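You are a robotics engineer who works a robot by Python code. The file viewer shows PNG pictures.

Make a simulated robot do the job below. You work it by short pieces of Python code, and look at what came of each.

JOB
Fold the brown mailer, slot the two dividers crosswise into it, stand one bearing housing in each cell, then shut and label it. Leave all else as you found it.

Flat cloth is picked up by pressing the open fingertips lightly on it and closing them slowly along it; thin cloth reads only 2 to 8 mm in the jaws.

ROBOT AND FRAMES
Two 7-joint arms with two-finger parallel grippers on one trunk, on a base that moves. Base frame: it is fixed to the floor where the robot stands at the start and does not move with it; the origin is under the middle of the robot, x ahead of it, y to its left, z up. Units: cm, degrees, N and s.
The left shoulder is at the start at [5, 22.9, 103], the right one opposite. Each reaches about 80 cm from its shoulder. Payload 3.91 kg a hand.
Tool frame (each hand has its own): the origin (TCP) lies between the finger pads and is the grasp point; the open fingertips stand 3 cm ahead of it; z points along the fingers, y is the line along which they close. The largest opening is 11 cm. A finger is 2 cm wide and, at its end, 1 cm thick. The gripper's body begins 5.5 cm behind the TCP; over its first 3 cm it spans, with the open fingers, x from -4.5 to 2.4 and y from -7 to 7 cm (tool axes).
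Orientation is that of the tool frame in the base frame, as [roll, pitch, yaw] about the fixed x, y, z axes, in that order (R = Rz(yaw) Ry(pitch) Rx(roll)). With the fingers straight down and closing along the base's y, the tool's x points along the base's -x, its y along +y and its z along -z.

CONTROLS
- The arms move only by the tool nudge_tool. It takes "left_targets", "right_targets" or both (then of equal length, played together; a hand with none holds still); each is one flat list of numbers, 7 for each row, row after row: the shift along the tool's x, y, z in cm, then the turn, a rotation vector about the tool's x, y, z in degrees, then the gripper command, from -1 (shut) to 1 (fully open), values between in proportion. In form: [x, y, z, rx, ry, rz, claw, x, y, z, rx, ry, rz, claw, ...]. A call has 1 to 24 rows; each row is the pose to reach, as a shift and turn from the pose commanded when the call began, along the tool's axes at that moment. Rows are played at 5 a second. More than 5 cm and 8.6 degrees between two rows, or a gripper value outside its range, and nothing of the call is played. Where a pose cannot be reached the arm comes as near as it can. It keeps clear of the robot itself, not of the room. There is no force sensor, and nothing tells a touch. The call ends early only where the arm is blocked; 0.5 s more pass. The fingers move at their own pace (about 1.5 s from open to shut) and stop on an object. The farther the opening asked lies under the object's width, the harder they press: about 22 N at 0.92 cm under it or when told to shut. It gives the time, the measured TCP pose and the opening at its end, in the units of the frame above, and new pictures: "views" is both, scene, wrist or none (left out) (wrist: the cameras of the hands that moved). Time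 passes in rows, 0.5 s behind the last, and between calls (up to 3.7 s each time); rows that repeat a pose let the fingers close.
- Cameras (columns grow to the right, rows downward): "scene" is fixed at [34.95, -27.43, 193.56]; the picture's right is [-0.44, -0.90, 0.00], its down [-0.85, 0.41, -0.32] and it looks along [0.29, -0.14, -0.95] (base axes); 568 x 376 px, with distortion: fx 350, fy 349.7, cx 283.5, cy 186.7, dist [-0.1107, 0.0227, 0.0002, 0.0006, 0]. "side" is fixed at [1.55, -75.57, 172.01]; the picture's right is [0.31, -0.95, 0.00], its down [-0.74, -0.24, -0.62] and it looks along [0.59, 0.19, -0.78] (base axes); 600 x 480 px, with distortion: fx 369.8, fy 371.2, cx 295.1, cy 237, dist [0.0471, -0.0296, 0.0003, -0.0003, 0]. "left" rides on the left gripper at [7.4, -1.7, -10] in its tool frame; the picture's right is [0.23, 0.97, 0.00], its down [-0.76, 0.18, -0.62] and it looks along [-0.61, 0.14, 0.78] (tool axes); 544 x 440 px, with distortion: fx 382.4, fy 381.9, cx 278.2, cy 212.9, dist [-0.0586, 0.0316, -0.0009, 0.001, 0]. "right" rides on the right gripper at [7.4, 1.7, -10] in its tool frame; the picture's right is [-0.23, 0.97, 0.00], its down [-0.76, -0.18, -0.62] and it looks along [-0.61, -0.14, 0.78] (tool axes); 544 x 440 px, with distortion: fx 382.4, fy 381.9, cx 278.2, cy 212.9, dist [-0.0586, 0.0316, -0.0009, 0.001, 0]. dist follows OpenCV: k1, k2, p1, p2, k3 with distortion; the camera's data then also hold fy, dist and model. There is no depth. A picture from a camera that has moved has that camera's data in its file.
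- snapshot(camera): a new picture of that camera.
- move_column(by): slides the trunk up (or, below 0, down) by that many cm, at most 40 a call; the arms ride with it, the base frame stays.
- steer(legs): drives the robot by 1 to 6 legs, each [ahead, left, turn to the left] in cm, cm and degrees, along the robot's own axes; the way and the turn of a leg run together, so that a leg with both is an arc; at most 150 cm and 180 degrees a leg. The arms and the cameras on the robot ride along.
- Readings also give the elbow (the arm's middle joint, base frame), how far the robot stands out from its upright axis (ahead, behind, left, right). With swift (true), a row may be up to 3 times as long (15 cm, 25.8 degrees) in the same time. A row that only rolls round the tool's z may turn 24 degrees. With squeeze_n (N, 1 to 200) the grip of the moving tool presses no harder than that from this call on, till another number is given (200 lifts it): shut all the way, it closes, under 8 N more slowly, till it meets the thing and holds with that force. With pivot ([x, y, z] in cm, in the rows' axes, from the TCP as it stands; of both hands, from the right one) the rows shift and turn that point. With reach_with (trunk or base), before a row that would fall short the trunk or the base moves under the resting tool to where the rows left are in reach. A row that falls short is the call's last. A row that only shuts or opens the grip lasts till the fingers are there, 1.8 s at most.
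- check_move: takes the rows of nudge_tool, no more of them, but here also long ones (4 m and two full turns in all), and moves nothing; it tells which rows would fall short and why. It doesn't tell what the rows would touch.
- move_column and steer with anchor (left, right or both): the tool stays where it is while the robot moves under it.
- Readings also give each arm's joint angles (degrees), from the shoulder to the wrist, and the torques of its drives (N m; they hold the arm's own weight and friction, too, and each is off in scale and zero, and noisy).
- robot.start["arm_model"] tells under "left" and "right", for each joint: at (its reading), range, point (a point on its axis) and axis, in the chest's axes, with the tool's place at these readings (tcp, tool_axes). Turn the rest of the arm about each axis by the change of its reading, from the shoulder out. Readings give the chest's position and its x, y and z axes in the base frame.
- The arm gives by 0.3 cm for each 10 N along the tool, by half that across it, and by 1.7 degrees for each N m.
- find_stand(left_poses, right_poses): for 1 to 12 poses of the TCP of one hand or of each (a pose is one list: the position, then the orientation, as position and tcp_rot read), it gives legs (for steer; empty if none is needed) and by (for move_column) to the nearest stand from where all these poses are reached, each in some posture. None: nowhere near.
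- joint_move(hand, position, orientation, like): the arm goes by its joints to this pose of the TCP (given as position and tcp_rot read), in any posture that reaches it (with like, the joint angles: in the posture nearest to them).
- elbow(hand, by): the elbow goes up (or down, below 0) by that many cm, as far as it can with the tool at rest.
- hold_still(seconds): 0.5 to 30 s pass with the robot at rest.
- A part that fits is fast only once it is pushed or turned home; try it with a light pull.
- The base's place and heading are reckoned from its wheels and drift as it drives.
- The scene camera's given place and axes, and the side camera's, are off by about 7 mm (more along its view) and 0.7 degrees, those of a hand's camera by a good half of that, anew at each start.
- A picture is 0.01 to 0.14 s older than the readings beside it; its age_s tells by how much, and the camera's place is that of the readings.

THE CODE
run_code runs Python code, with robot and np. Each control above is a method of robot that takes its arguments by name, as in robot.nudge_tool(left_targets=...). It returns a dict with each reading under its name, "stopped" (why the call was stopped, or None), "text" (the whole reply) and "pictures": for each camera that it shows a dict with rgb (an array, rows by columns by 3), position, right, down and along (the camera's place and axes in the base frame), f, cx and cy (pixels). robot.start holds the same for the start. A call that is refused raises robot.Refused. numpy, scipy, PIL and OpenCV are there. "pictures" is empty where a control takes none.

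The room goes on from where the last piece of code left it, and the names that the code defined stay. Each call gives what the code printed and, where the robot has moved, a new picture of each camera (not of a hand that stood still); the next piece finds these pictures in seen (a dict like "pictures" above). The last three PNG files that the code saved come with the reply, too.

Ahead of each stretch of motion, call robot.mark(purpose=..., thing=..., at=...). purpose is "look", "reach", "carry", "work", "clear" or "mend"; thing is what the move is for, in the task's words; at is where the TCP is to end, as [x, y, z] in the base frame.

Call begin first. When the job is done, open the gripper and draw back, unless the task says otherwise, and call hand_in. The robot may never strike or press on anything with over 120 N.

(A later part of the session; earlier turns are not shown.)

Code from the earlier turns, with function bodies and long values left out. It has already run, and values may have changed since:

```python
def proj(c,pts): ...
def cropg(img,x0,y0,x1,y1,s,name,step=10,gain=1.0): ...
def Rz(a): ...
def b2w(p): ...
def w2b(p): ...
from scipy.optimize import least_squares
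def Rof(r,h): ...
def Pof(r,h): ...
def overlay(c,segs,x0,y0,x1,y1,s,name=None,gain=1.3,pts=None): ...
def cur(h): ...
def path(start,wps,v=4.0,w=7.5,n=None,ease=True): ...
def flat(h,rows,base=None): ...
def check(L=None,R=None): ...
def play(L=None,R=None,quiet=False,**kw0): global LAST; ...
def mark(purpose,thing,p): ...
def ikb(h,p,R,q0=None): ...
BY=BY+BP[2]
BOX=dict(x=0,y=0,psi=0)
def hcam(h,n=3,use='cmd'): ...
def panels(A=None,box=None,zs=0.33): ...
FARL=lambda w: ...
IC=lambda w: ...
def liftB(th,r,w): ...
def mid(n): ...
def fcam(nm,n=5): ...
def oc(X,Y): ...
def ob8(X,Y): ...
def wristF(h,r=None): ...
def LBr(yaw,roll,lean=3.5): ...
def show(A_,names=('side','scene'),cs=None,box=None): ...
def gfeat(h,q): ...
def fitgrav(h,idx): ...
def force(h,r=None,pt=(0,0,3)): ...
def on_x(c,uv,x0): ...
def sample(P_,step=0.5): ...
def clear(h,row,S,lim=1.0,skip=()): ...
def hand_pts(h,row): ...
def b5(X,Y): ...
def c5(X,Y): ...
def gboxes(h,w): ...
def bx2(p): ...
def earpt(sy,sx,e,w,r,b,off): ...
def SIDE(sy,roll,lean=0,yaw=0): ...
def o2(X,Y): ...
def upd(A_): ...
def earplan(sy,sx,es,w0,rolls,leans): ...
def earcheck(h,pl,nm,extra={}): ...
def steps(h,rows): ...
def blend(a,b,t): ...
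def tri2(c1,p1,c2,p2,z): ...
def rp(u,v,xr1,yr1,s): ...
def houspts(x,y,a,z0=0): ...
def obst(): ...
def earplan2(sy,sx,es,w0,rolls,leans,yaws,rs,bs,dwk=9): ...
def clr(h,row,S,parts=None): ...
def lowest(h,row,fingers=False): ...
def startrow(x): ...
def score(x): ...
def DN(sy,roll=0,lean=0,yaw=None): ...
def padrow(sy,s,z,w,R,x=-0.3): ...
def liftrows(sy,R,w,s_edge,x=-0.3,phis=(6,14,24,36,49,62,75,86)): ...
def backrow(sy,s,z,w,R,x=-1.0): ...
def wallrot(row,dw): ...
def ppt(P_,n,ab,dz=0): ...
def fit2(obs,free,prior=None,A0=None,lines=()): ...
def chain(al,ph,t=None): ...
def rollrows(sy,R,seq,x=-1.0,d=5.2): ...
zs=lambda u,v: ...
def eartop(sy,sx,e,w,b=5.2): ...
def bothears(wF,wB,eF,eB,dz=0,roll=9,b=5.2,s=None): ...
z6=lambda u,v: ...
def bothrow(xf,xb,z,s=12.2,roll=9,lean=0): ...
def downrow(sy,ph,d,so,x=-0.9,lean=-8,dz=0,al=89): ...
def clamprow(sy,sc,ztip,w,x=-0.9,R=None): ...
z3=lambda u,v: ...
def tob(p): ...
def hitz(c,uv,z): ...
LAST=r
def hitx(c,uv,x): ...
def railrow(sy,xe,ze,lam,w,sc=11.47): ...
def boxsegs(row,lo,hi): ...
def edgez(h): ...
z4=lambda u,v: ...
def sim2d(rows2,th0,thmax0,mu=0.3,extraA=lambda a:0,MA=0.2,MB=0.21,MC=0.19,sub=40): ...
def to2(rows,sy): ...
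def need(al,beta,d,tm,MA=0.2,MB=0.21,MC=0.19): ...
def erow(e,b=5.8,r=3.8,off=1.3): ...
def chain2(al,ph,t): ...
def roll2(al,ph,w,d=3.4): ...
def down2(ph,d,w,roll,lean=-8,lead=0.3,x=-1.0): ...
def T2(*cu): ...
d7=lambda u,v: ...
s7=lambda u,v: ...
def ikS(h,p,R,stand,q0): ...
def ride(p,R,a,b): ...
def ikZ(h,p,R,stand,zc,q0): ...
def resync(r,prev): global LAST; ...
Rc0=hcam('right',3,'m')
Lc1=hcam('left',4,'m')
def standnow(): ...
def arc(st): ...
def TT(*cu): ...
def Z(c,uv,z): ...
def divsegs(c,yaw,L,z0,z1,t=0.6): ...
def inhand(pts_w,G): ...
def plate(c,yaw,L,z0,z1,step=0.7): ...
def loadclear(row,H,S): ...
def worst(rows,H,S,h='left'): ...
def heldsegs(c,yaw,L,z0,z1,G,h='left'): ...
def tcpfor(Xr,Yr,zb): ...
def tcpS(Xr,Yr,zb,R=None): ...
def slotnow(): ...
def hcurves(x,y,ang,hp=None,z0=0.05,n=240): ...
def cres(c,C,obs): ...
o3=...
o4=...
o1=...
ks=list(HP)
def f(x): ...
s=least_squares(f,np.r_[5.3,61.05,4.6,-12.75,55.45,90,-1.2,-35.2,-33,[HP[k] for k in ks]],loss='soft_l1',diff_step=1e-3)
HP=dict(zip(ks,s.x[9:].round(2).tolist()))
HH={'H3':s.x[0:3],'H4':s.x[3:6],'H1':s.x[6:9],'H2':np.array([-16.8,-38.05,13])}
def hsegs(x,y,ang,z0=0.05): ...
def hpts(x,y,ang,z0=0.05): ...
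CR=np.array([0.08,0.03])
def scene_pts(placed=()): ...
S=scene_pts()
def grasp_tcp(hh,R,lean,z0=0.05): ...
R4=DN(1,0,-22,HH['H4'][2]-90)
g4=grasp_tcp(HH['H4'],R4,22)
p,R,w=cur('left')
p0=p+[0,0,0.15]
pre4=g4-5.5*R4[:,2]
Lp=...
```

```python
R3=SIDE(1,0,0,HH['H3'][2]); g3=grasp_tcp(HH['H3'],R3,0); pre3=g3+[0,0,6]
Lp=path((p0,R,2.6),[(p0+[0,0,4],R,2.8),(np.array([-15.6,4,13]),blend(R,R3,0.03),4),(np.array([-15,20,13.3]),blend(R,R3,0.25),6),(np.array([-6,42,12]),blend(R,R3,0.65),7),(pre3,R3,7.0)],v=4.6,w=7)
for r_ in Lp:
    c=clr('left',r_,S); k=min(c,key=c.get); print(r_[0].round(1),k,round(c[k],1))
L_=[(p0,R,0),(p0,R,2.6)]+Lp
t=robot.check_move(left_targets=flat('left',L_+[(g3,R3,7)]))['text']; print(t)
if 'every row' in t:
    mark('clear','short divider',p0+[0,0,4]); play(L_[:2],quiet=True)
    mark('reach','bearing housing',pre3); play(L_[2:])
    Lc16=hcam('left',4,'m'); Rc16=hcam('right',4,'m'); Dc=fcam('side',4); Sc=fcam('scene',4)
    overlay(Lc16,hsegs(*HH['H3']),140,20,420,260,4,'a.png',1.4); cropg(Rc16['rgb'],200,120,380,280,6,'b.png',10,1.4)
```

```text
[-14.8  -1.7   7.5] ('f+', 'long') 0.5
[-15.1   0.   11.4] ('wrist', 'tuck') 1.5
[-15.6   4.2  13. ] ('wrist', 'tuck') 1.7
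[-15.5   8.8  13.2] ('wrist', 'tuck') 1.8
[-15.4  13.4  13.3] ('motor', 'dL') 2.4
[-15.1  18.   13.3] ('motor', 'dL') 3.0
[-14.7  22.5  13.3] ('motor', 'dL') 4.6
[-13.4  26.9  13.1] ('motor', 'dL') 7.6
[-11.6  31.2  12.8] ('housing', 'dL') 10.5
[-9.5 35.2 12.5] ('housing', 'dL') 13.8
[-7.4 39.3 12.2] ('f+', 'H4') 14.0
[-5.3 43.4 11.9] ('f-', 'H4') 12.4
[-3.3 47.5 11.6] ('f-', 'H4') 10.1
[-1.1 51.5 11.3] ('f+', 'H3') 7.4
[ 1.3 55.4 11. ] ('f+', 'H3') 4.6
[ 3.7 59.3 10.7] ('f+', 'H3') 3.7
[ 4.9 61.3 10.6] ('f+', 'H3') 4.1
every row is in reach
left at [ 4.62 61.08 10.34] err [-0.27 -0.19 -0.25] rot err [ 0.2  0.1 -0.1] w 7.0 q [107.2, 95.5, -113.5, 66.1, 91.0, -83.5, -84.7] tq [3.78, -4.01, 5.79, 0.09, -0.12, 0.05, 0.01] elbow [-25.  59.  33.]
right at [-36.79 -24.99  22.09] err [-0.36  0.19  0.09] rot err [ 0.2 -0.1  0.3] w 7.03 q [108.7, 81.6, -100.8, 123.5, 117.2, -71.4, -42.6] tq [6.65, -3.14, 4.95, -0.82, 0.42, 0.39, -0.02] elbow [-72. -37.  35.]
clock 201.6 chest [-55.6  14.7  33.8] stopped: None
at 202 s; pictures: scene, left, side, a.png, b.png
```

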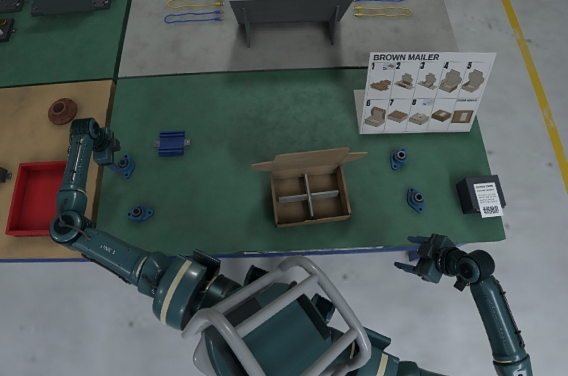

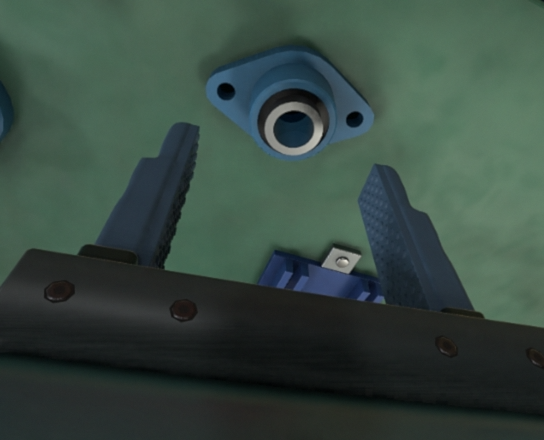

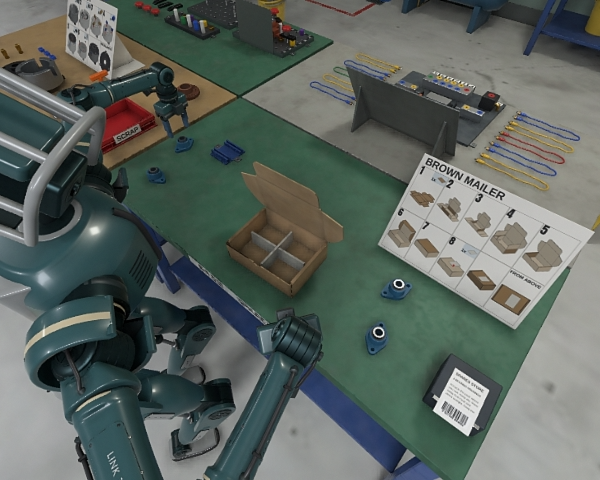

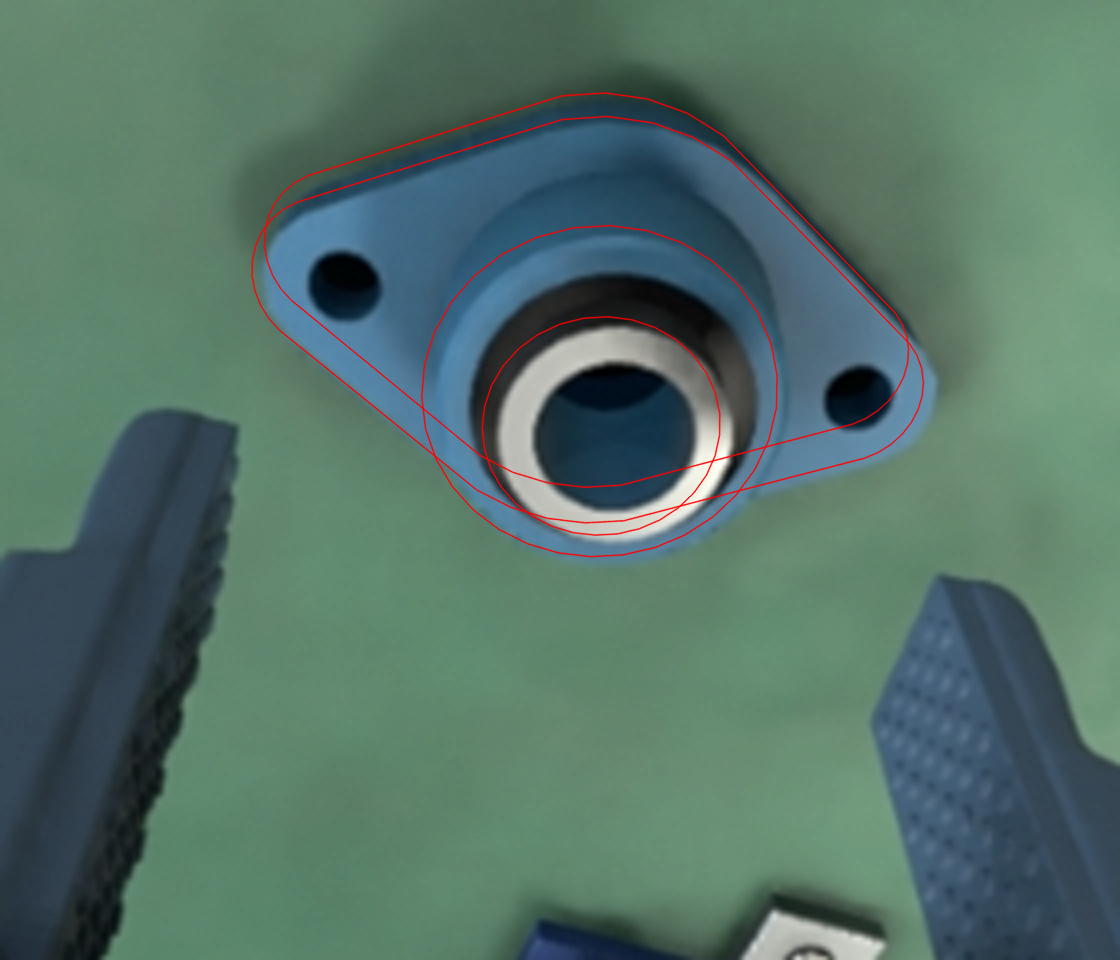

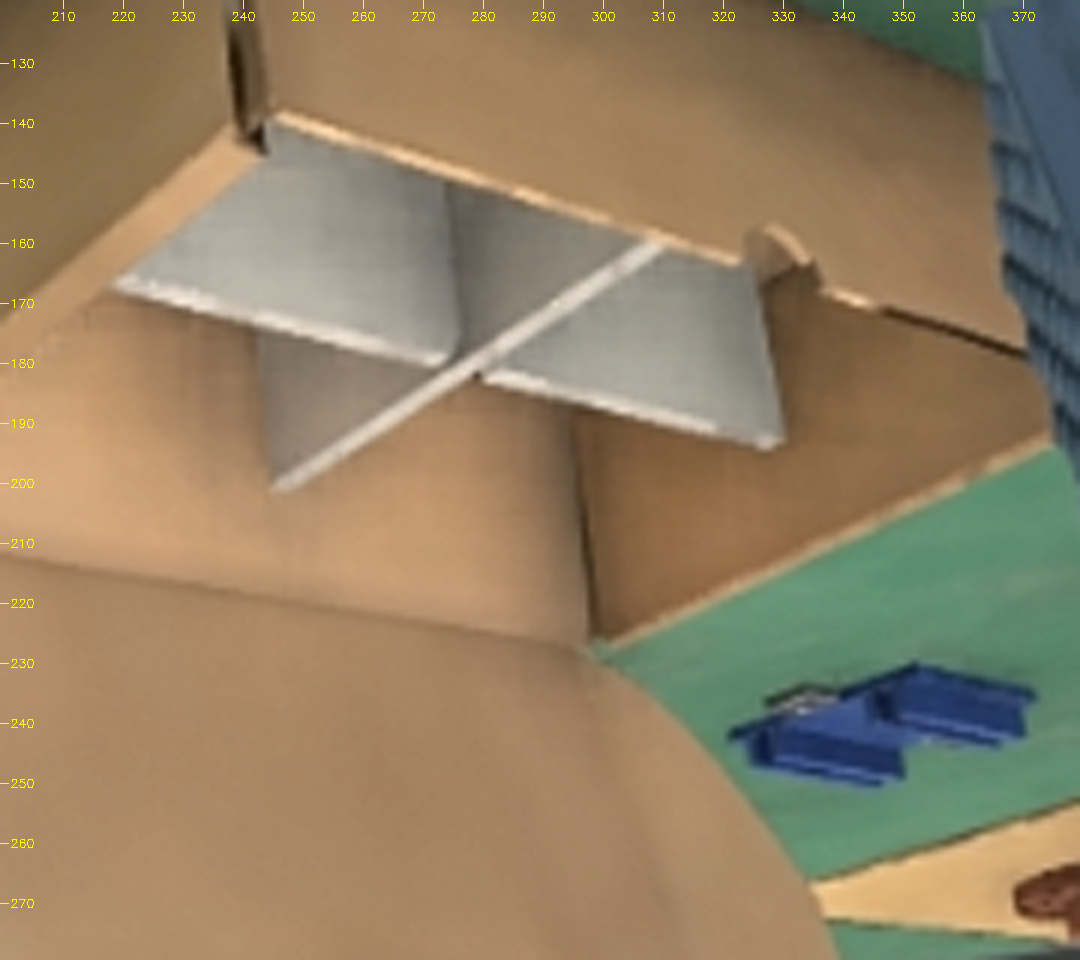

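```python
def hfit(c,obs,x0,z0=0.05):
    s=least_squares(lambda x:np.array(cres(c,hcurves(*x,z0=z0),obs)),np.array(x0,float),diff_step=None); print(s.x.round(2),s.fun.round(1)); return s.x
HH['H3']=hfit(Lc16,dict(hole=[(226.0,91.3),(354.5,119.3)],cc=[(293.5,128.3)]),HH['H3'])
R3=SIDE(1,0,0,HH['H3'][2]); g3=grasp_tcp(HH['H3'],R3,0); e=np.array([-0.22,-0.12,-0.2])
Lp=path('left',[(g3-e,R3,5.8)],v=2.8)
mark('reach','bearing housing',g3); play(Lp+[(g3-e,R3,0)])
G3=dict(p=w2b(Pof(LAST,'left')),R=Rz(BY).T@Rof(LAST,'left'))
Lc17=hcam('left',4,'m'); overlay(Lc17,hsegs(*HH['H3']),140,40,440,300,4,'a.png',1.4); print(force('left'))
```

```text
[ 5.09 61.24  5.21] [ 0.2 -0.5 -0.3 -0.6  0.1  1. ]
left at [ 4.86 60.84  6.3 ] err [-0.45 -0.51  1.51] rot err [-0.7  0.7  0.3] w 3.34 q [100.7, 90.9, -119.9, 60.2, 100.6, -74.5, -87.0] tq [-2.61, -2.09, -2.38, -0.82, -0.84, 2.6, -0.16] elbow [-23.  58.  33.]
right at [-37.04 -25.18  21.92] err [-0.61 -0.   -0.08] rot err [ 0.3 -0.3  0.2] w 7.03 q [108.6, 81.6, -100.8, 123.5, 117.1, -71.3, -42.7] tq [7.24, -2.63, 5.28, -1.21, 0.44, 0.34, 0.01] elbow [-73. -37.  35.]
clock 203.0 chest [-56.   14.3  33.8] stopped: None
[-11.1  -3.8  38.9]
at 203 s; pictures: scene, right, left, side, a.png
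```

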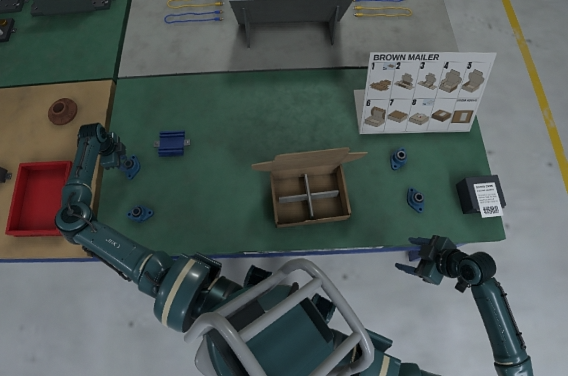

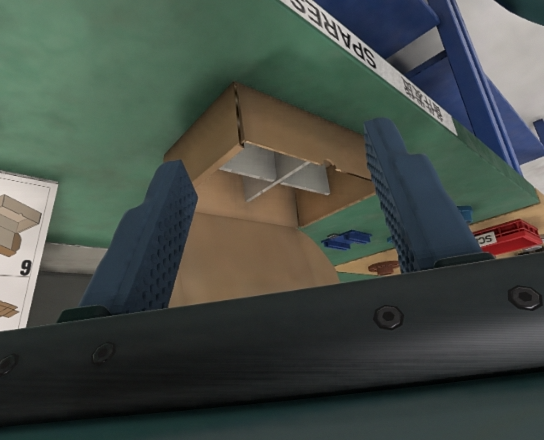

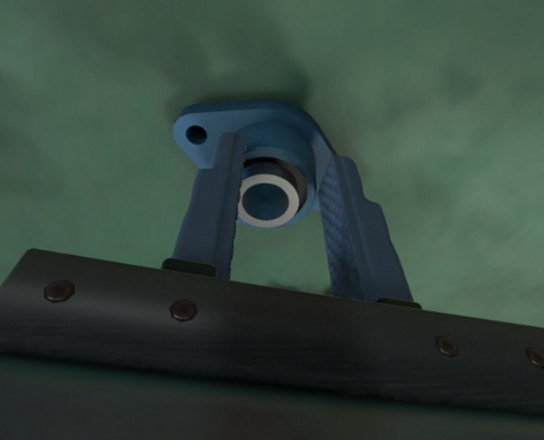

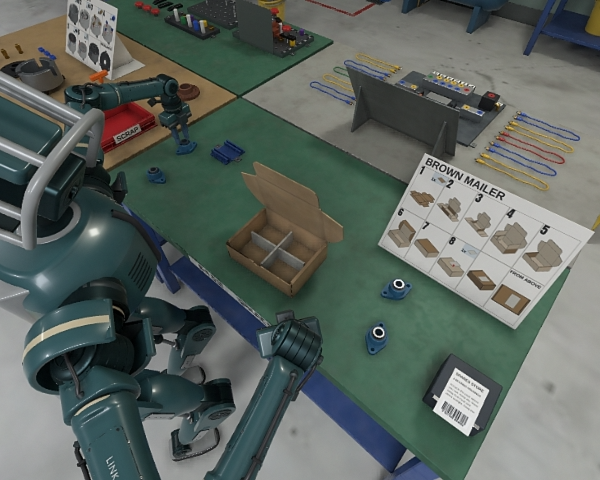

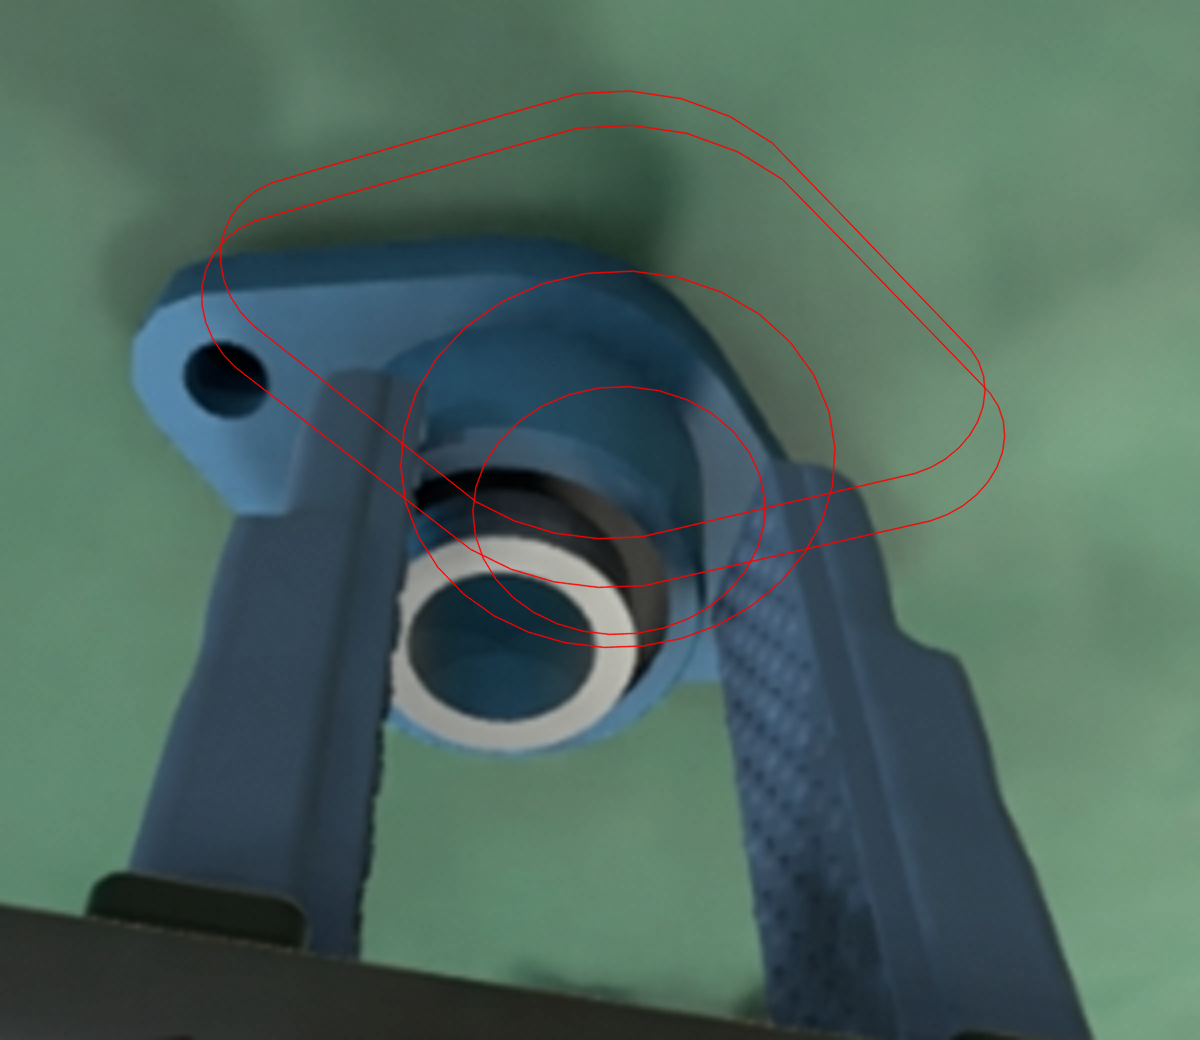

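```python
h_=hfit(Lc17,dict(hole=[(196.3,134.7)],ct=[(264.5,173.8),(299.3,201.5),(266,227.5),(238,205)],ft=[(173,131),(190,113.3),(250,109),(195,166)],fb=[(195,104.3),(255,99.5)]),[4.3,59.9,-8])
overlay(Lc17,hsegs(*h_),140,40,440,300,4,'a.png',1.4);
print([(np.round(r_[0],2),round(r_[2],2)) for r_ in Lp])
```

```text
[ 4.55 59.38 -6.4 ] [ 1.   1.2 -1.2 -1.2  0.5 -4.7  0.6  0.7  0.1  2.1 -0.5 -0.7]
[(array([ 4.96, 61.28,  9.62]), 6.8), (array([ 5.1 , 61.31,  7.69]), 6.4), (array([ 5.24, 61.34,  5.76]), 6.0), (array([ 5.31, 61.36,  4.79]), 5.8)]
at 203 s; pictures: a.png
```

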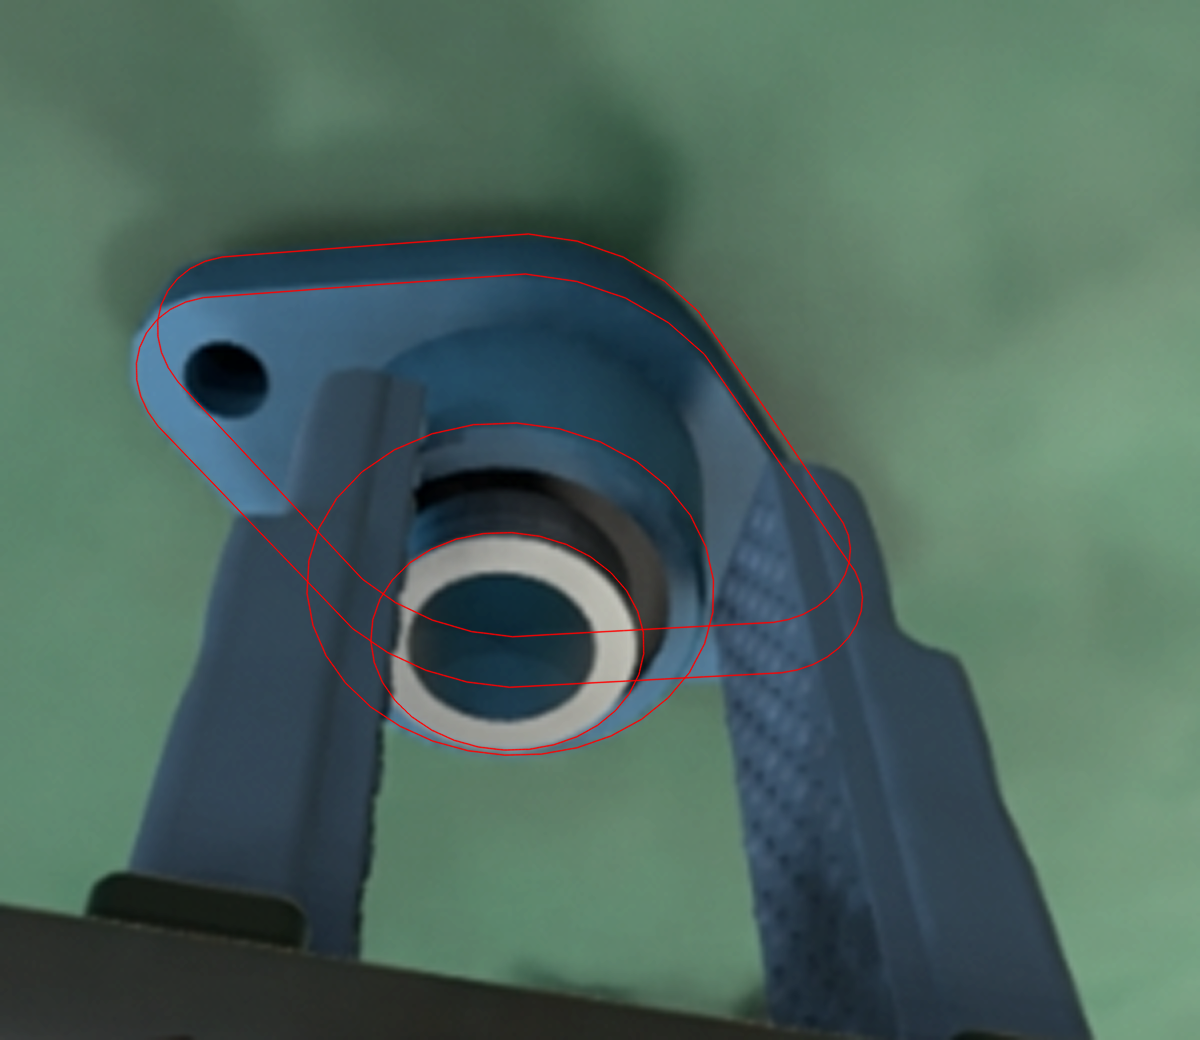

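```python
HH['H3']=h_; p,R,w=cur('left')
R3=SIDE(1,0,0,h_[2]); g3=grasp_tcp(h_,R3,0); e=np.array([-0.2,-0.12,-0.15])
pu=p+[-0.2,-0.3,2.1]
mark('mend','bearing housing',g3)
play([(pu,R,3.4),(pu,R,6.6)],quiet=True)
Lp=path('left',[(g3-e+[0,0,1.7],R3,6.6),(g3-e,R3,6.6)],v=2.0,w=7)
play(Lp)
Lc18=hcam('left',4,'m'); overlay(Lc18,hsegs(*HH['H3']),140,40,440,300,4,'a.png',1.4); print(force('left'))
```

```text
left at [ 4.51 59.24  4.64] err [-0.24 -0.25 -0.1 ] rot err [ 0.3 -0.2  0.1] w 6.66 q [98.7, 93.0, -118.8, 67.5, 97.3, -71.0, -93.0] tq [4.23, -2.68, 5.39, -1.32, 0.07, 0.01, -0.06] elbow [-24.  59.  33.]
right at [-36.69 -24.98  22.13] err [-0.26  0.2   0.13] rot err [0.3 0.  0.2] w 7.03 q [108.7, 81.6, -100.8, 123.5, 117.2, -71.4, -42.6] tq [6.96, -2.51, 5.09, -0.77, 0.38, 0.42, 0.0] elbow [-72. -37.  35.]
clock 206.0 chest [-55.6  14.7  33.9] stopped: None
[0.1 0.4 0.2]
at 206 s; pictures: scene, right, left, side, a.png
```

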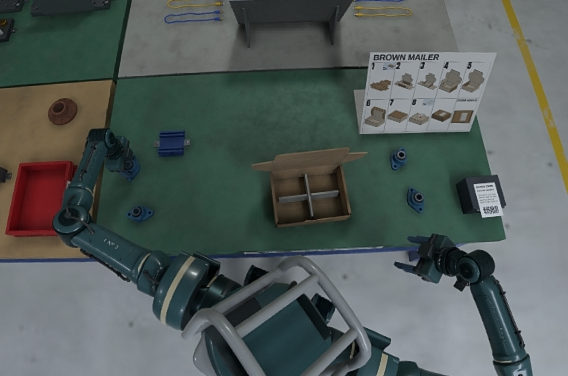

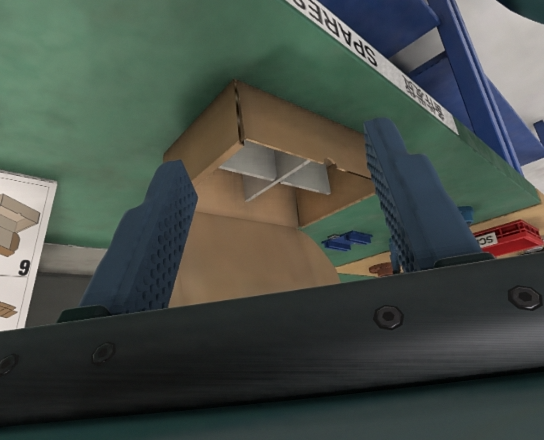

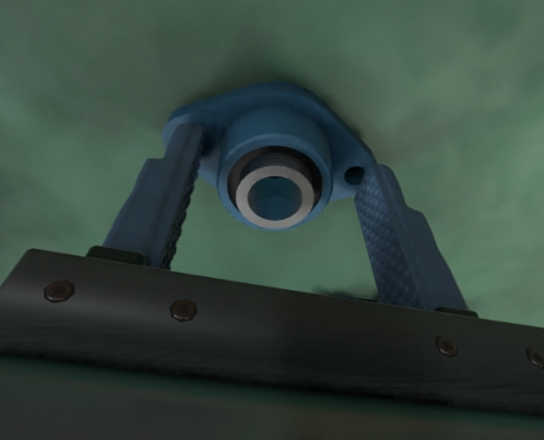

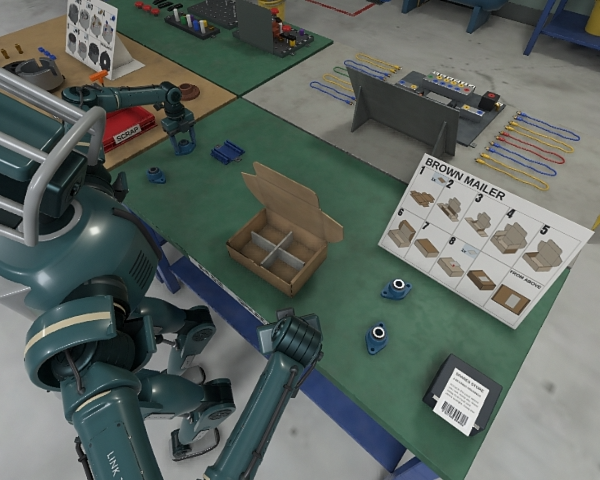

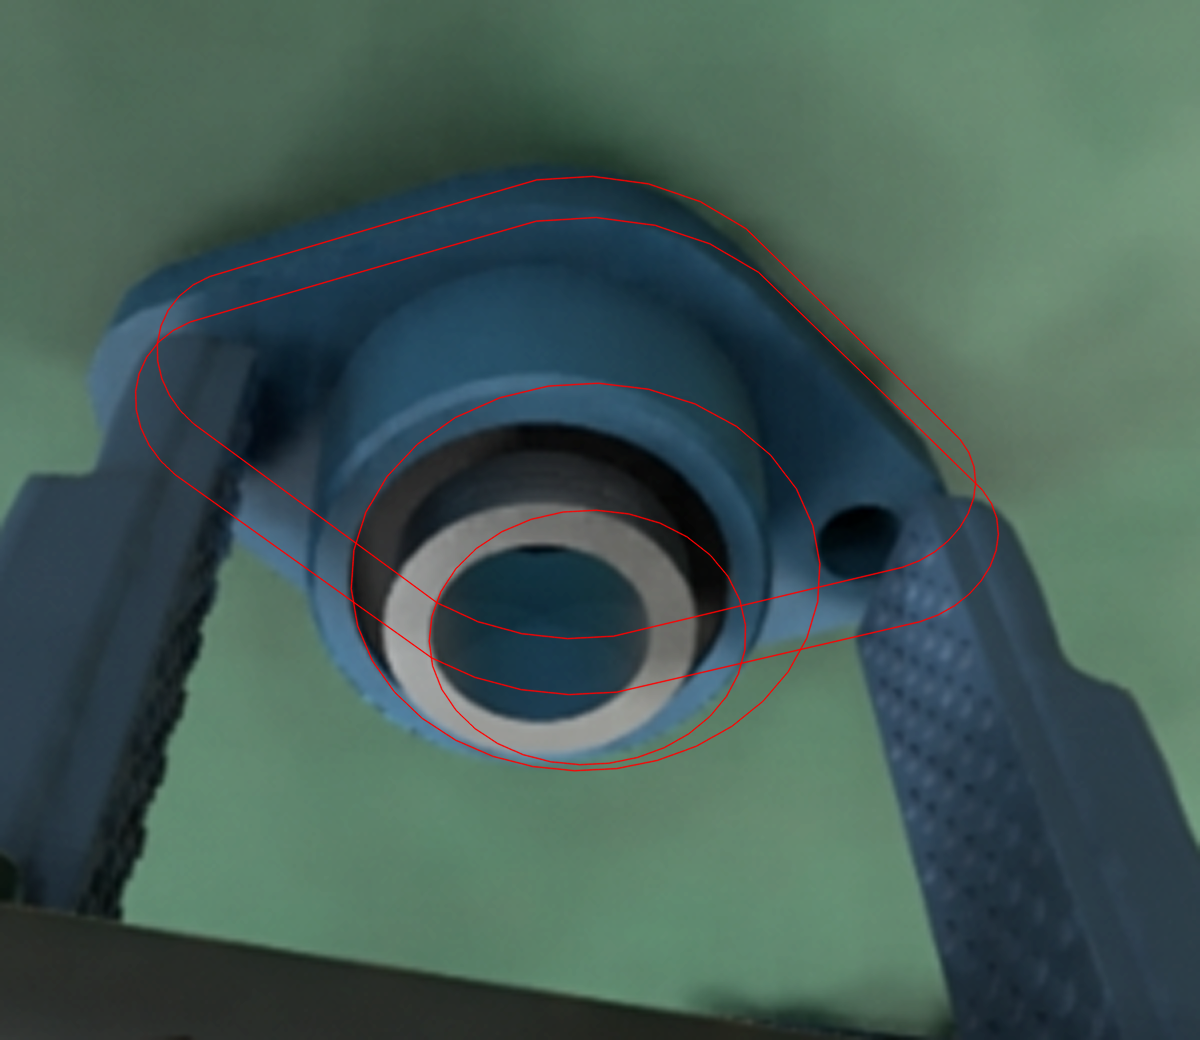

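```python
h_=hfit(Lc18,dict(hole=[(354.5,175.5)],ct=[(275,165.5),(314.3,197),(275,228.3),(235.5,197)],bt=[(275,133),(216.7,183),(332.8,187)],ft=[(162,135),(175,119)]),HH['H3']); HH['H3']=h_
p,R,w=cur('left'); d=np.r_[h_[:2]-w2b(Pof(LAST,'left'))[:2],0]; print(d)
mark('reach','bearing housing',p+d)
play([(p+d,R,6.0),(p+d,R,5.0),(p+d,R,4.4),(p+d,R,0)])
G3=dict(p=w2b(Pof(LAST,'left')),R=Rz(BY).T@Rof(LAST,'left'))
Lc19=hcam('left',4,'m'); overlay(Lc19,hsegs(*HH['H3']),140,40,440,300,4,'a.png',1.4); print(force('left'))
```

```text
[ 4.13 59.4  -6.75] [ 0.6 -0.2 -0.3 -0.  -1.  -0.6  0.4 -0.9 -0.3  0.8 -0.7]
[-0.38090832  0.15464875  0.        ]
left at [ 4.03 59.51  4.55] err [-0.35 -0.14 -0.19] rot err [-0.1 -0.3  0.1] w 4.51 q [98.7, 93.9, -118.5, 68.2, 97.1, -71.2, -93.2] tq [4.15, -2.86, 5.14, -0.98, -0.03, -0.08, -0.04] elbow [-24.  59.  33.]
right at [-36.68 -24.98  22.12] err [-0.25  0.2   0.12] rot err [0.3 0.  0.2] w 7.03 q [108.7, 81.6, -100.8, 123.5, 117.2, -71.4, -42.6] tq [6.87, -2.44, 5.06, -0.82, 0.41, 0.39, 0.03] elbow [-72. -37.  35.]
clock 207.5 chest [-55.6  14.7  33.9] stopped: None
[0.4 0.1 0.6]
at 208 s; pictures: scene, left, side, a.png
```

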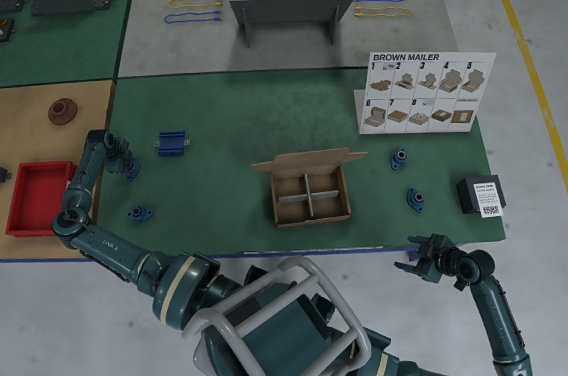

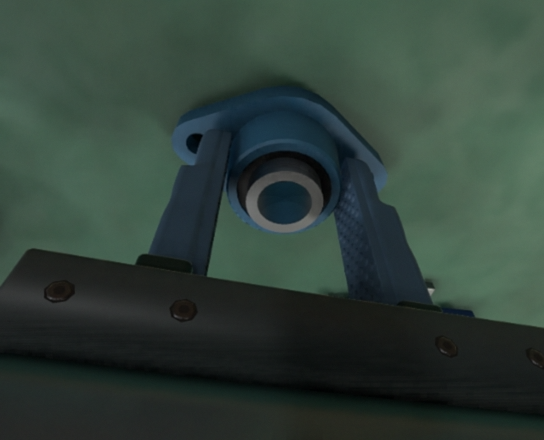

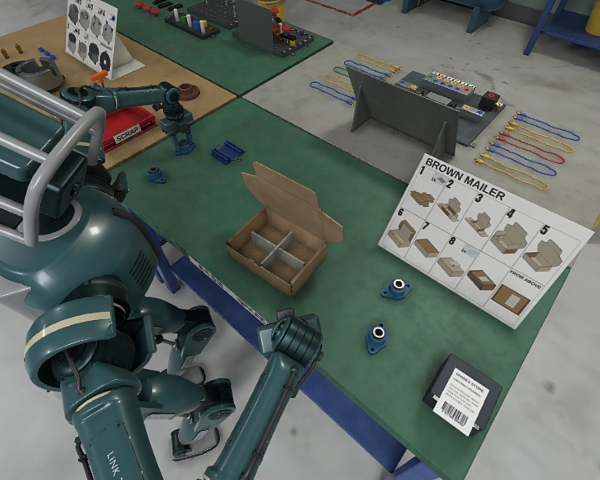

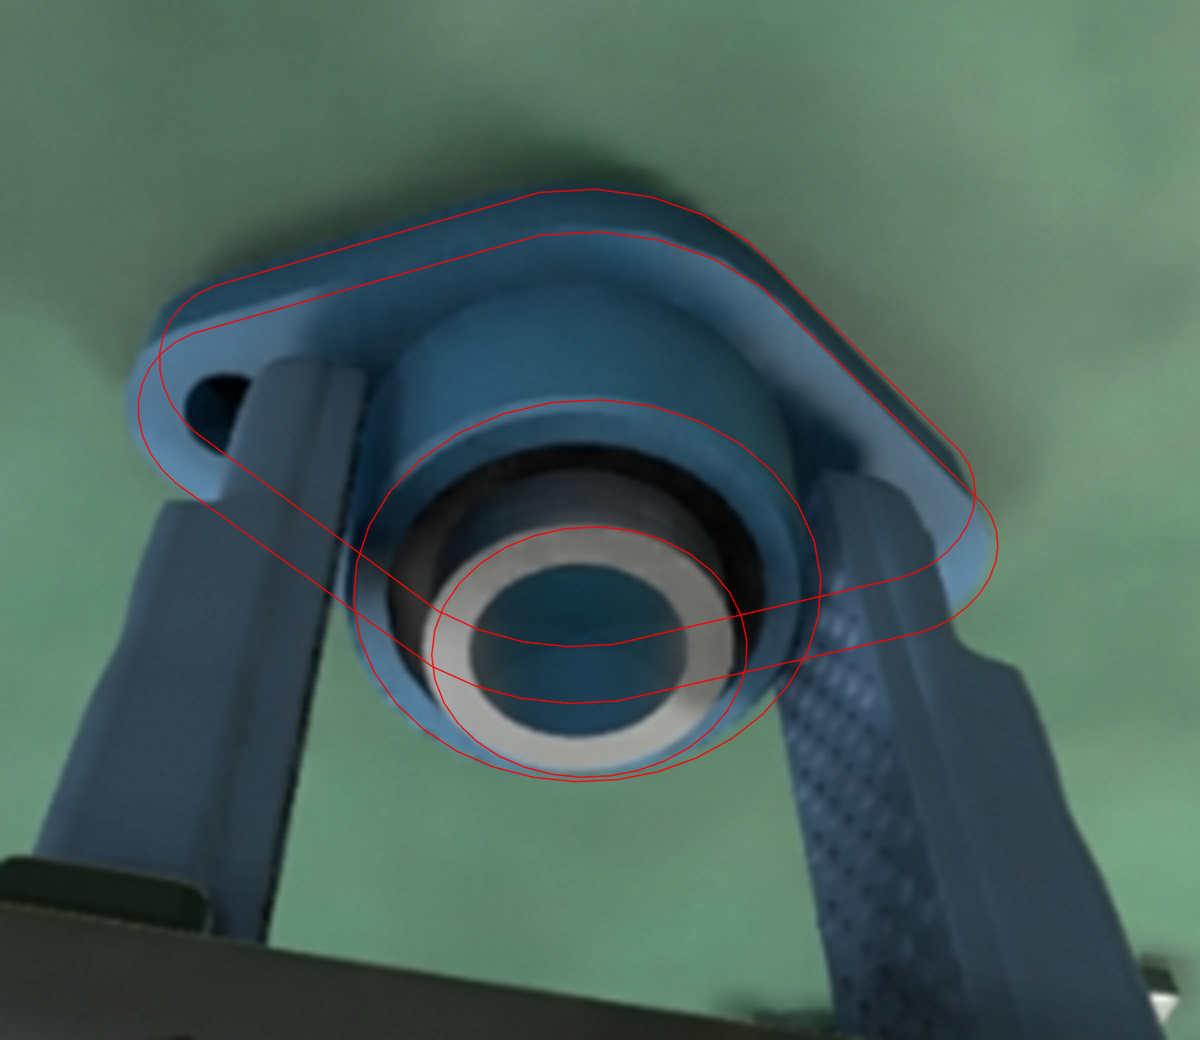

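```python
HH['H3']=np.array([4.03,59.43,-6.6]); h0=HH['H3'].copy()
def held(name,G):
    h_=HH[name]; return dict(pts=inhand(hpts(*h_),G),c=inhand([h_[0],h_[1],0.05],G),R=G['R'].T@Rz(h_[2]))
def tcpH(Hd,Xr,Yr,zb,R): return bx2((Xr,Yr,zb))-R@Hd['c']
def hsegs_held(Hd,h):
    p=w2b(Pof(LAST,h)); R=Rz(BY).T@Rof(LAST,h)
    return [tuple(b2w(p+R@(Hd['c']+Hd['R']@w2b(x))) for x in sg) for sg in hsegs(0,0,0,0)]
Hd=held('H3',G3); print(Hd['c']); HH.pop('H3'); S=scene_pts()
p,R,w=cur('left'); RD=DN(1,0,0)
ph=tcpH(Hd,-4.0,5.4,9.0,RD)
Lp=path('left',[(p+[0,0,2.5],R,0),(np.array([-1.5,50,11]),blend(R,RD,0.2),0),(np.array([-11.5,31,13.5]),blend(R,RD,0.62),0),(np.array([-16,16,13.8]),blend(R,RD,0.92),0),(ph,RD,0)],v=4.4,w=7.5)
worst(Lp,Hd['pts'],S); t=robot.check_move(left_targets=flat('left',Lp))['text']; print(t)
if 'every row' in t:
    mark('carry','bearing housing',ph); play(Lp)
    Lc20=hcam('left',4,'m'); Rc20=hcam('right',4,'m')
    c=bx2((CR[0],CR[1],0)); cs=divsegs(c[:2],BOX['psi'],19.4,0.33,5.35)+divsegs(c[:2],BOX['psi']+90,14.3,0.33,5.35)
    overlay(Lc20,hsegs_held(Hd,'left')+cs,0,0,544,320,2,'a.png',1.4); overlay(Rc20,hsegs_held(Hd,'left'),220,120,400,280,6,'b.png',1.4); print(force('left'))
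```

```text
[-0.07454976 -0.01021363  4.50014518]
[ 4.4 59.7  6.9] load H4 10.6 hand ('rail', 'H4') 12.3
[ 3.1 57.7  9.1] load H4 9.5 hand ('rail', 'H4') 13.1
[ 0.9 54.1 10.2] load H4 7.8 hand ('f-', 'H4') 11.4
[-1.3 50.4 10.9] load H4 7.8 hand ('f-', 'H4') 10.4
[-3.3 46.9 11.6] load H4 9.1 hand ('f-', 'H4') 11.0
[-5.2 43.5 12.2] load H4 10.3 hand ('f-', 'H4') 12.4
[-7.1 40.2 12.7] load H4 11.9 hand ('f+', 'H4') 14.1
[-8.9 36.8 13.1] load H4 14.3 hand ('rail', 'dL') 15.5
[-10.5  33.4  13.4] load dL 15.9 hand ('rail', 'dL') 12.2
[-12.   29.8  13.5] load dL 13.1 hand ('rail', 'dL') 9.3
[-13.3  26.1  13.7] load dL 10.5 hand ('motor', 'dL') 6.9
[-14.5  22.4  13.7] load sL 8.3 hand ('motor', 'dL') 4.4
[-15.5  18.5  13.8] load sL 4.5 hand ('motor', 'dL') 3.4
[-16.2  14.4  13.8] load iL 1.7 hand ('wrist', 'tuck') 3.2
[-16.8  10.1  13.7] load iL 1.6 hand ('f-', 'iL') 3.0
[-17.2   5.8  13.6] load sL 1.5 hand ('wrist', 'tuck') 3.4
[-17.3   3.6  13.5] load iL 1.9 hand ('wrist', 'tuck') 3.6
every row is in reach
left at [-17.54   3.34  13.22] err [-0.2  -0.24 -0.28] rot err [ 0.  -0.1  0.2] w 4.51 q [101.2, 31.9, -105.5, 114.4, 94.7, -77.5, 113.0] tq [13.71, -0.72, 7.61, -1.08, 0.1, -0.1, 0.03] elbow [-9. 32. 39.]
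right at [-36.66 -24.96  22.11] err [-0.22  0.22  0.11] rot err [0.3 0.  0.2] w 7.03 q [108.6, 81.6, -100.9, 123.5, 117.1, -71.2, -42.7] tq [6.63, -2.14, 4.69, -1.04, 0.35, 0.41, -0.05] elbow [-72. -37.  35.]
clock 211.5 chest [-55.6  14.7  33.9] stopped: None
[ 0.  -0.6 -6.6]
at 211 s; pictures: scene, left, side, a.png, b.png
```

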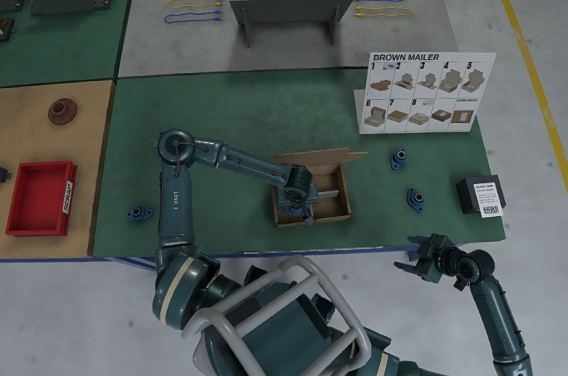

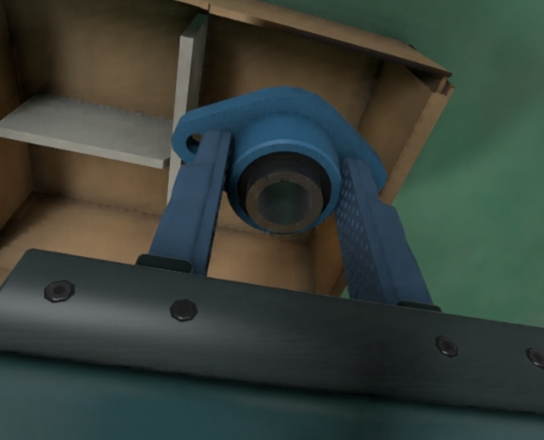

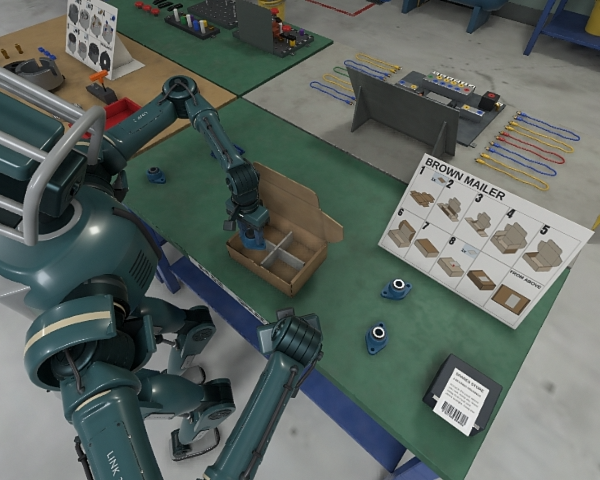

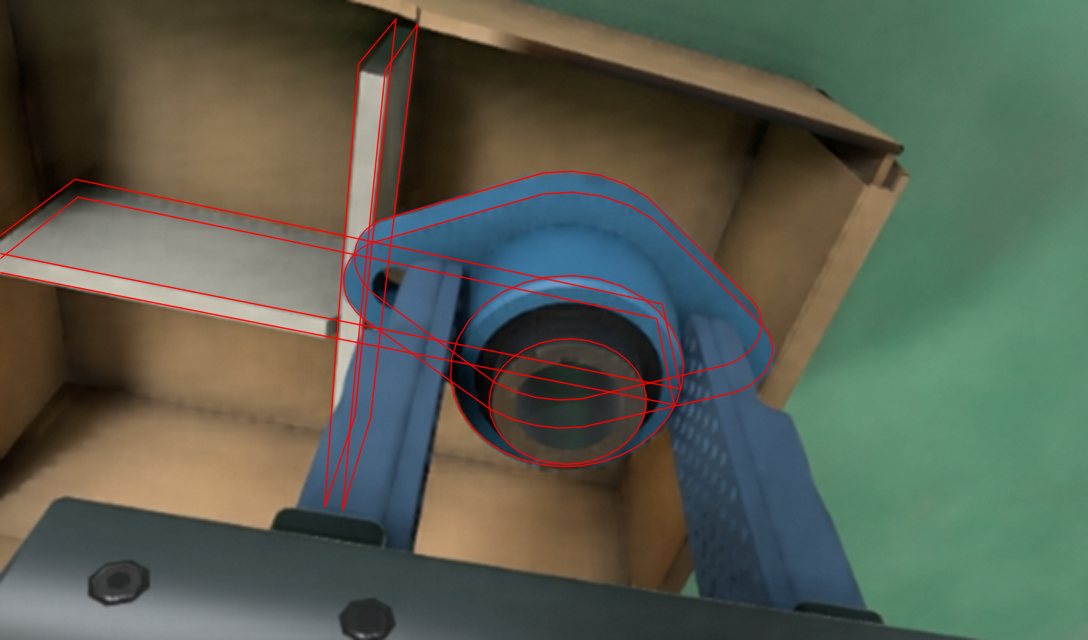

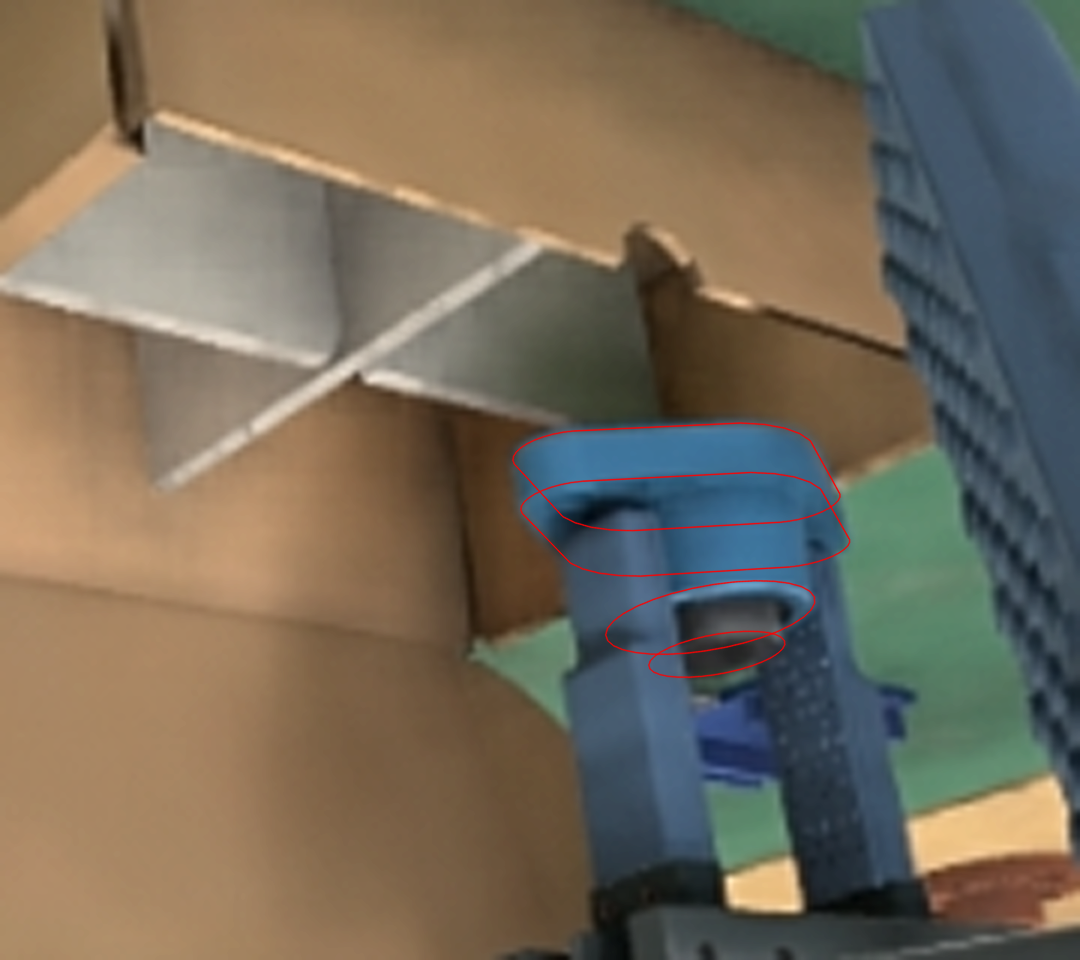

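```python
e=np.array([-0.15,-0.12,-0.22])
def hnow(Hd,h):
    R_=Rz(BY).T@Rof(LAST,h); a=R_@Hd['R']; return tob(w2b(Pof(LAST,h))+R_@Hd['c']).round(2),round(float(np.degrees(np.arctan2(a[1,0],a[0,0]))-BOX['psi']),1)
Lp=path('left',[(tcpH(Hd,-3.85,5.45,7.0,RD)-e,RD,0),(tcpH(Hd,-3.85,5.45,1.2,RD)-e,RD,0)],v=2.8)+[(tcpH(Hd,-3.85,5.45,z,RD)-e,RD,0) for z in (0.55,0.17)]
mark('carry','bearing housing',Lp[-1][0]); play(Lp)
print(hnow(Hd,'left'),force('left'))
Lc21=hcam('left',4,'m'); overlay(Lc21,hsegs_held(Hd,'left')+cs,0,0,544,320,2,'a.png',1.4);
```

```text
left at [-17.34   3.56   4.76] err [-0.3  -0.19 -0.13] rot err [ 0.3 -0.2  0. ] w 4.51 q [93.5, 29.9, -112.5, 111.3, 85.1, -69.8, 113.8] tq [11.79, -0.54, 5.99, -0.46, -0.1, 0.11, -0.04] elbow [-9. 30. 35.]
right at [-36.69 -24.99  22.12] err [-0.26  0.19  0.12] rot err [0.3 0.  0.2] w 7.03 q [110.0, 81.5, -101.5, 123.4, 117.6, -71.7, -42.5] tq [6.19, -2.57, 4.97, -1.2, 0.35, 0.45, 0.0] elbow [-72. -37.  35.]
clock 213.0 chest [-55.6  14.8  33.5] stopped: None
(array([-3.99,  5.41,  0.26]), 89.8) [-0.6  0.7 -0.2]
at 213 s; pictures: scene, left, side, a.png
```

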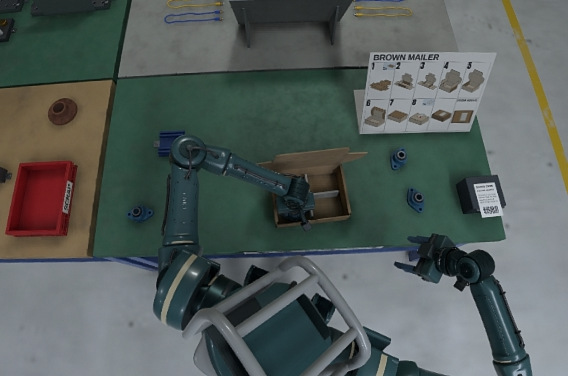

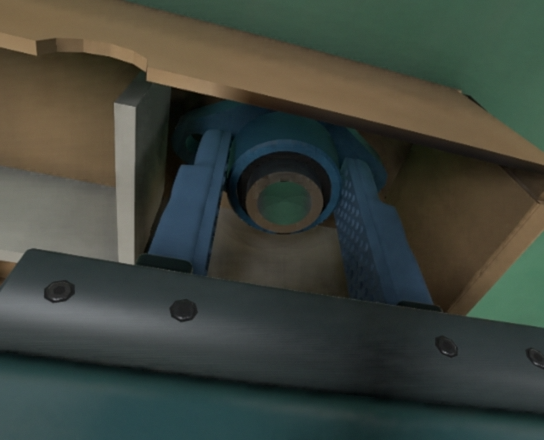

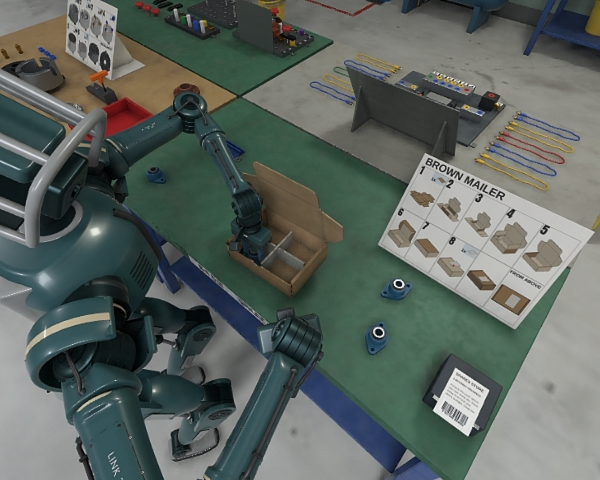

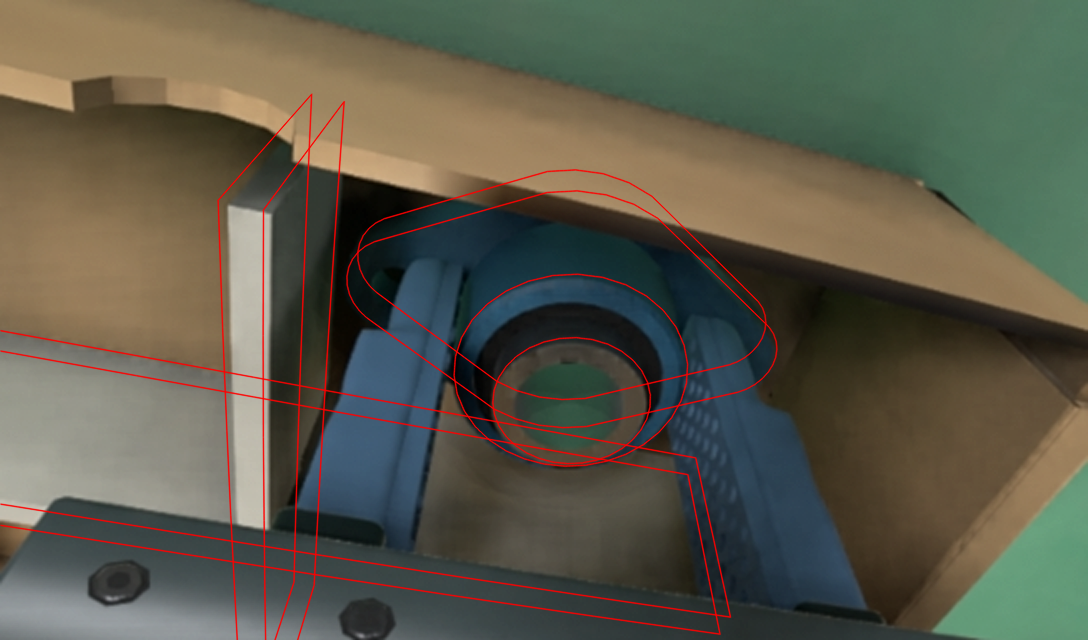

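```python
Dc=fcam('side',10); Sc=fcam('scene',10); ScL,DcL=Sc,Dc
cropg(Sc['rgb'],445,165,520,230,14,'a.png',5,1.3); cropg(Dc['rgb'],412,345,512,445,10,'b.png',5,1.15)
cropg(Dc['rgb'],375,240,580,335,6,'c.png',10,1.1)
```

```text
at 213 s; pictures: a.png, b.png, c.png
```

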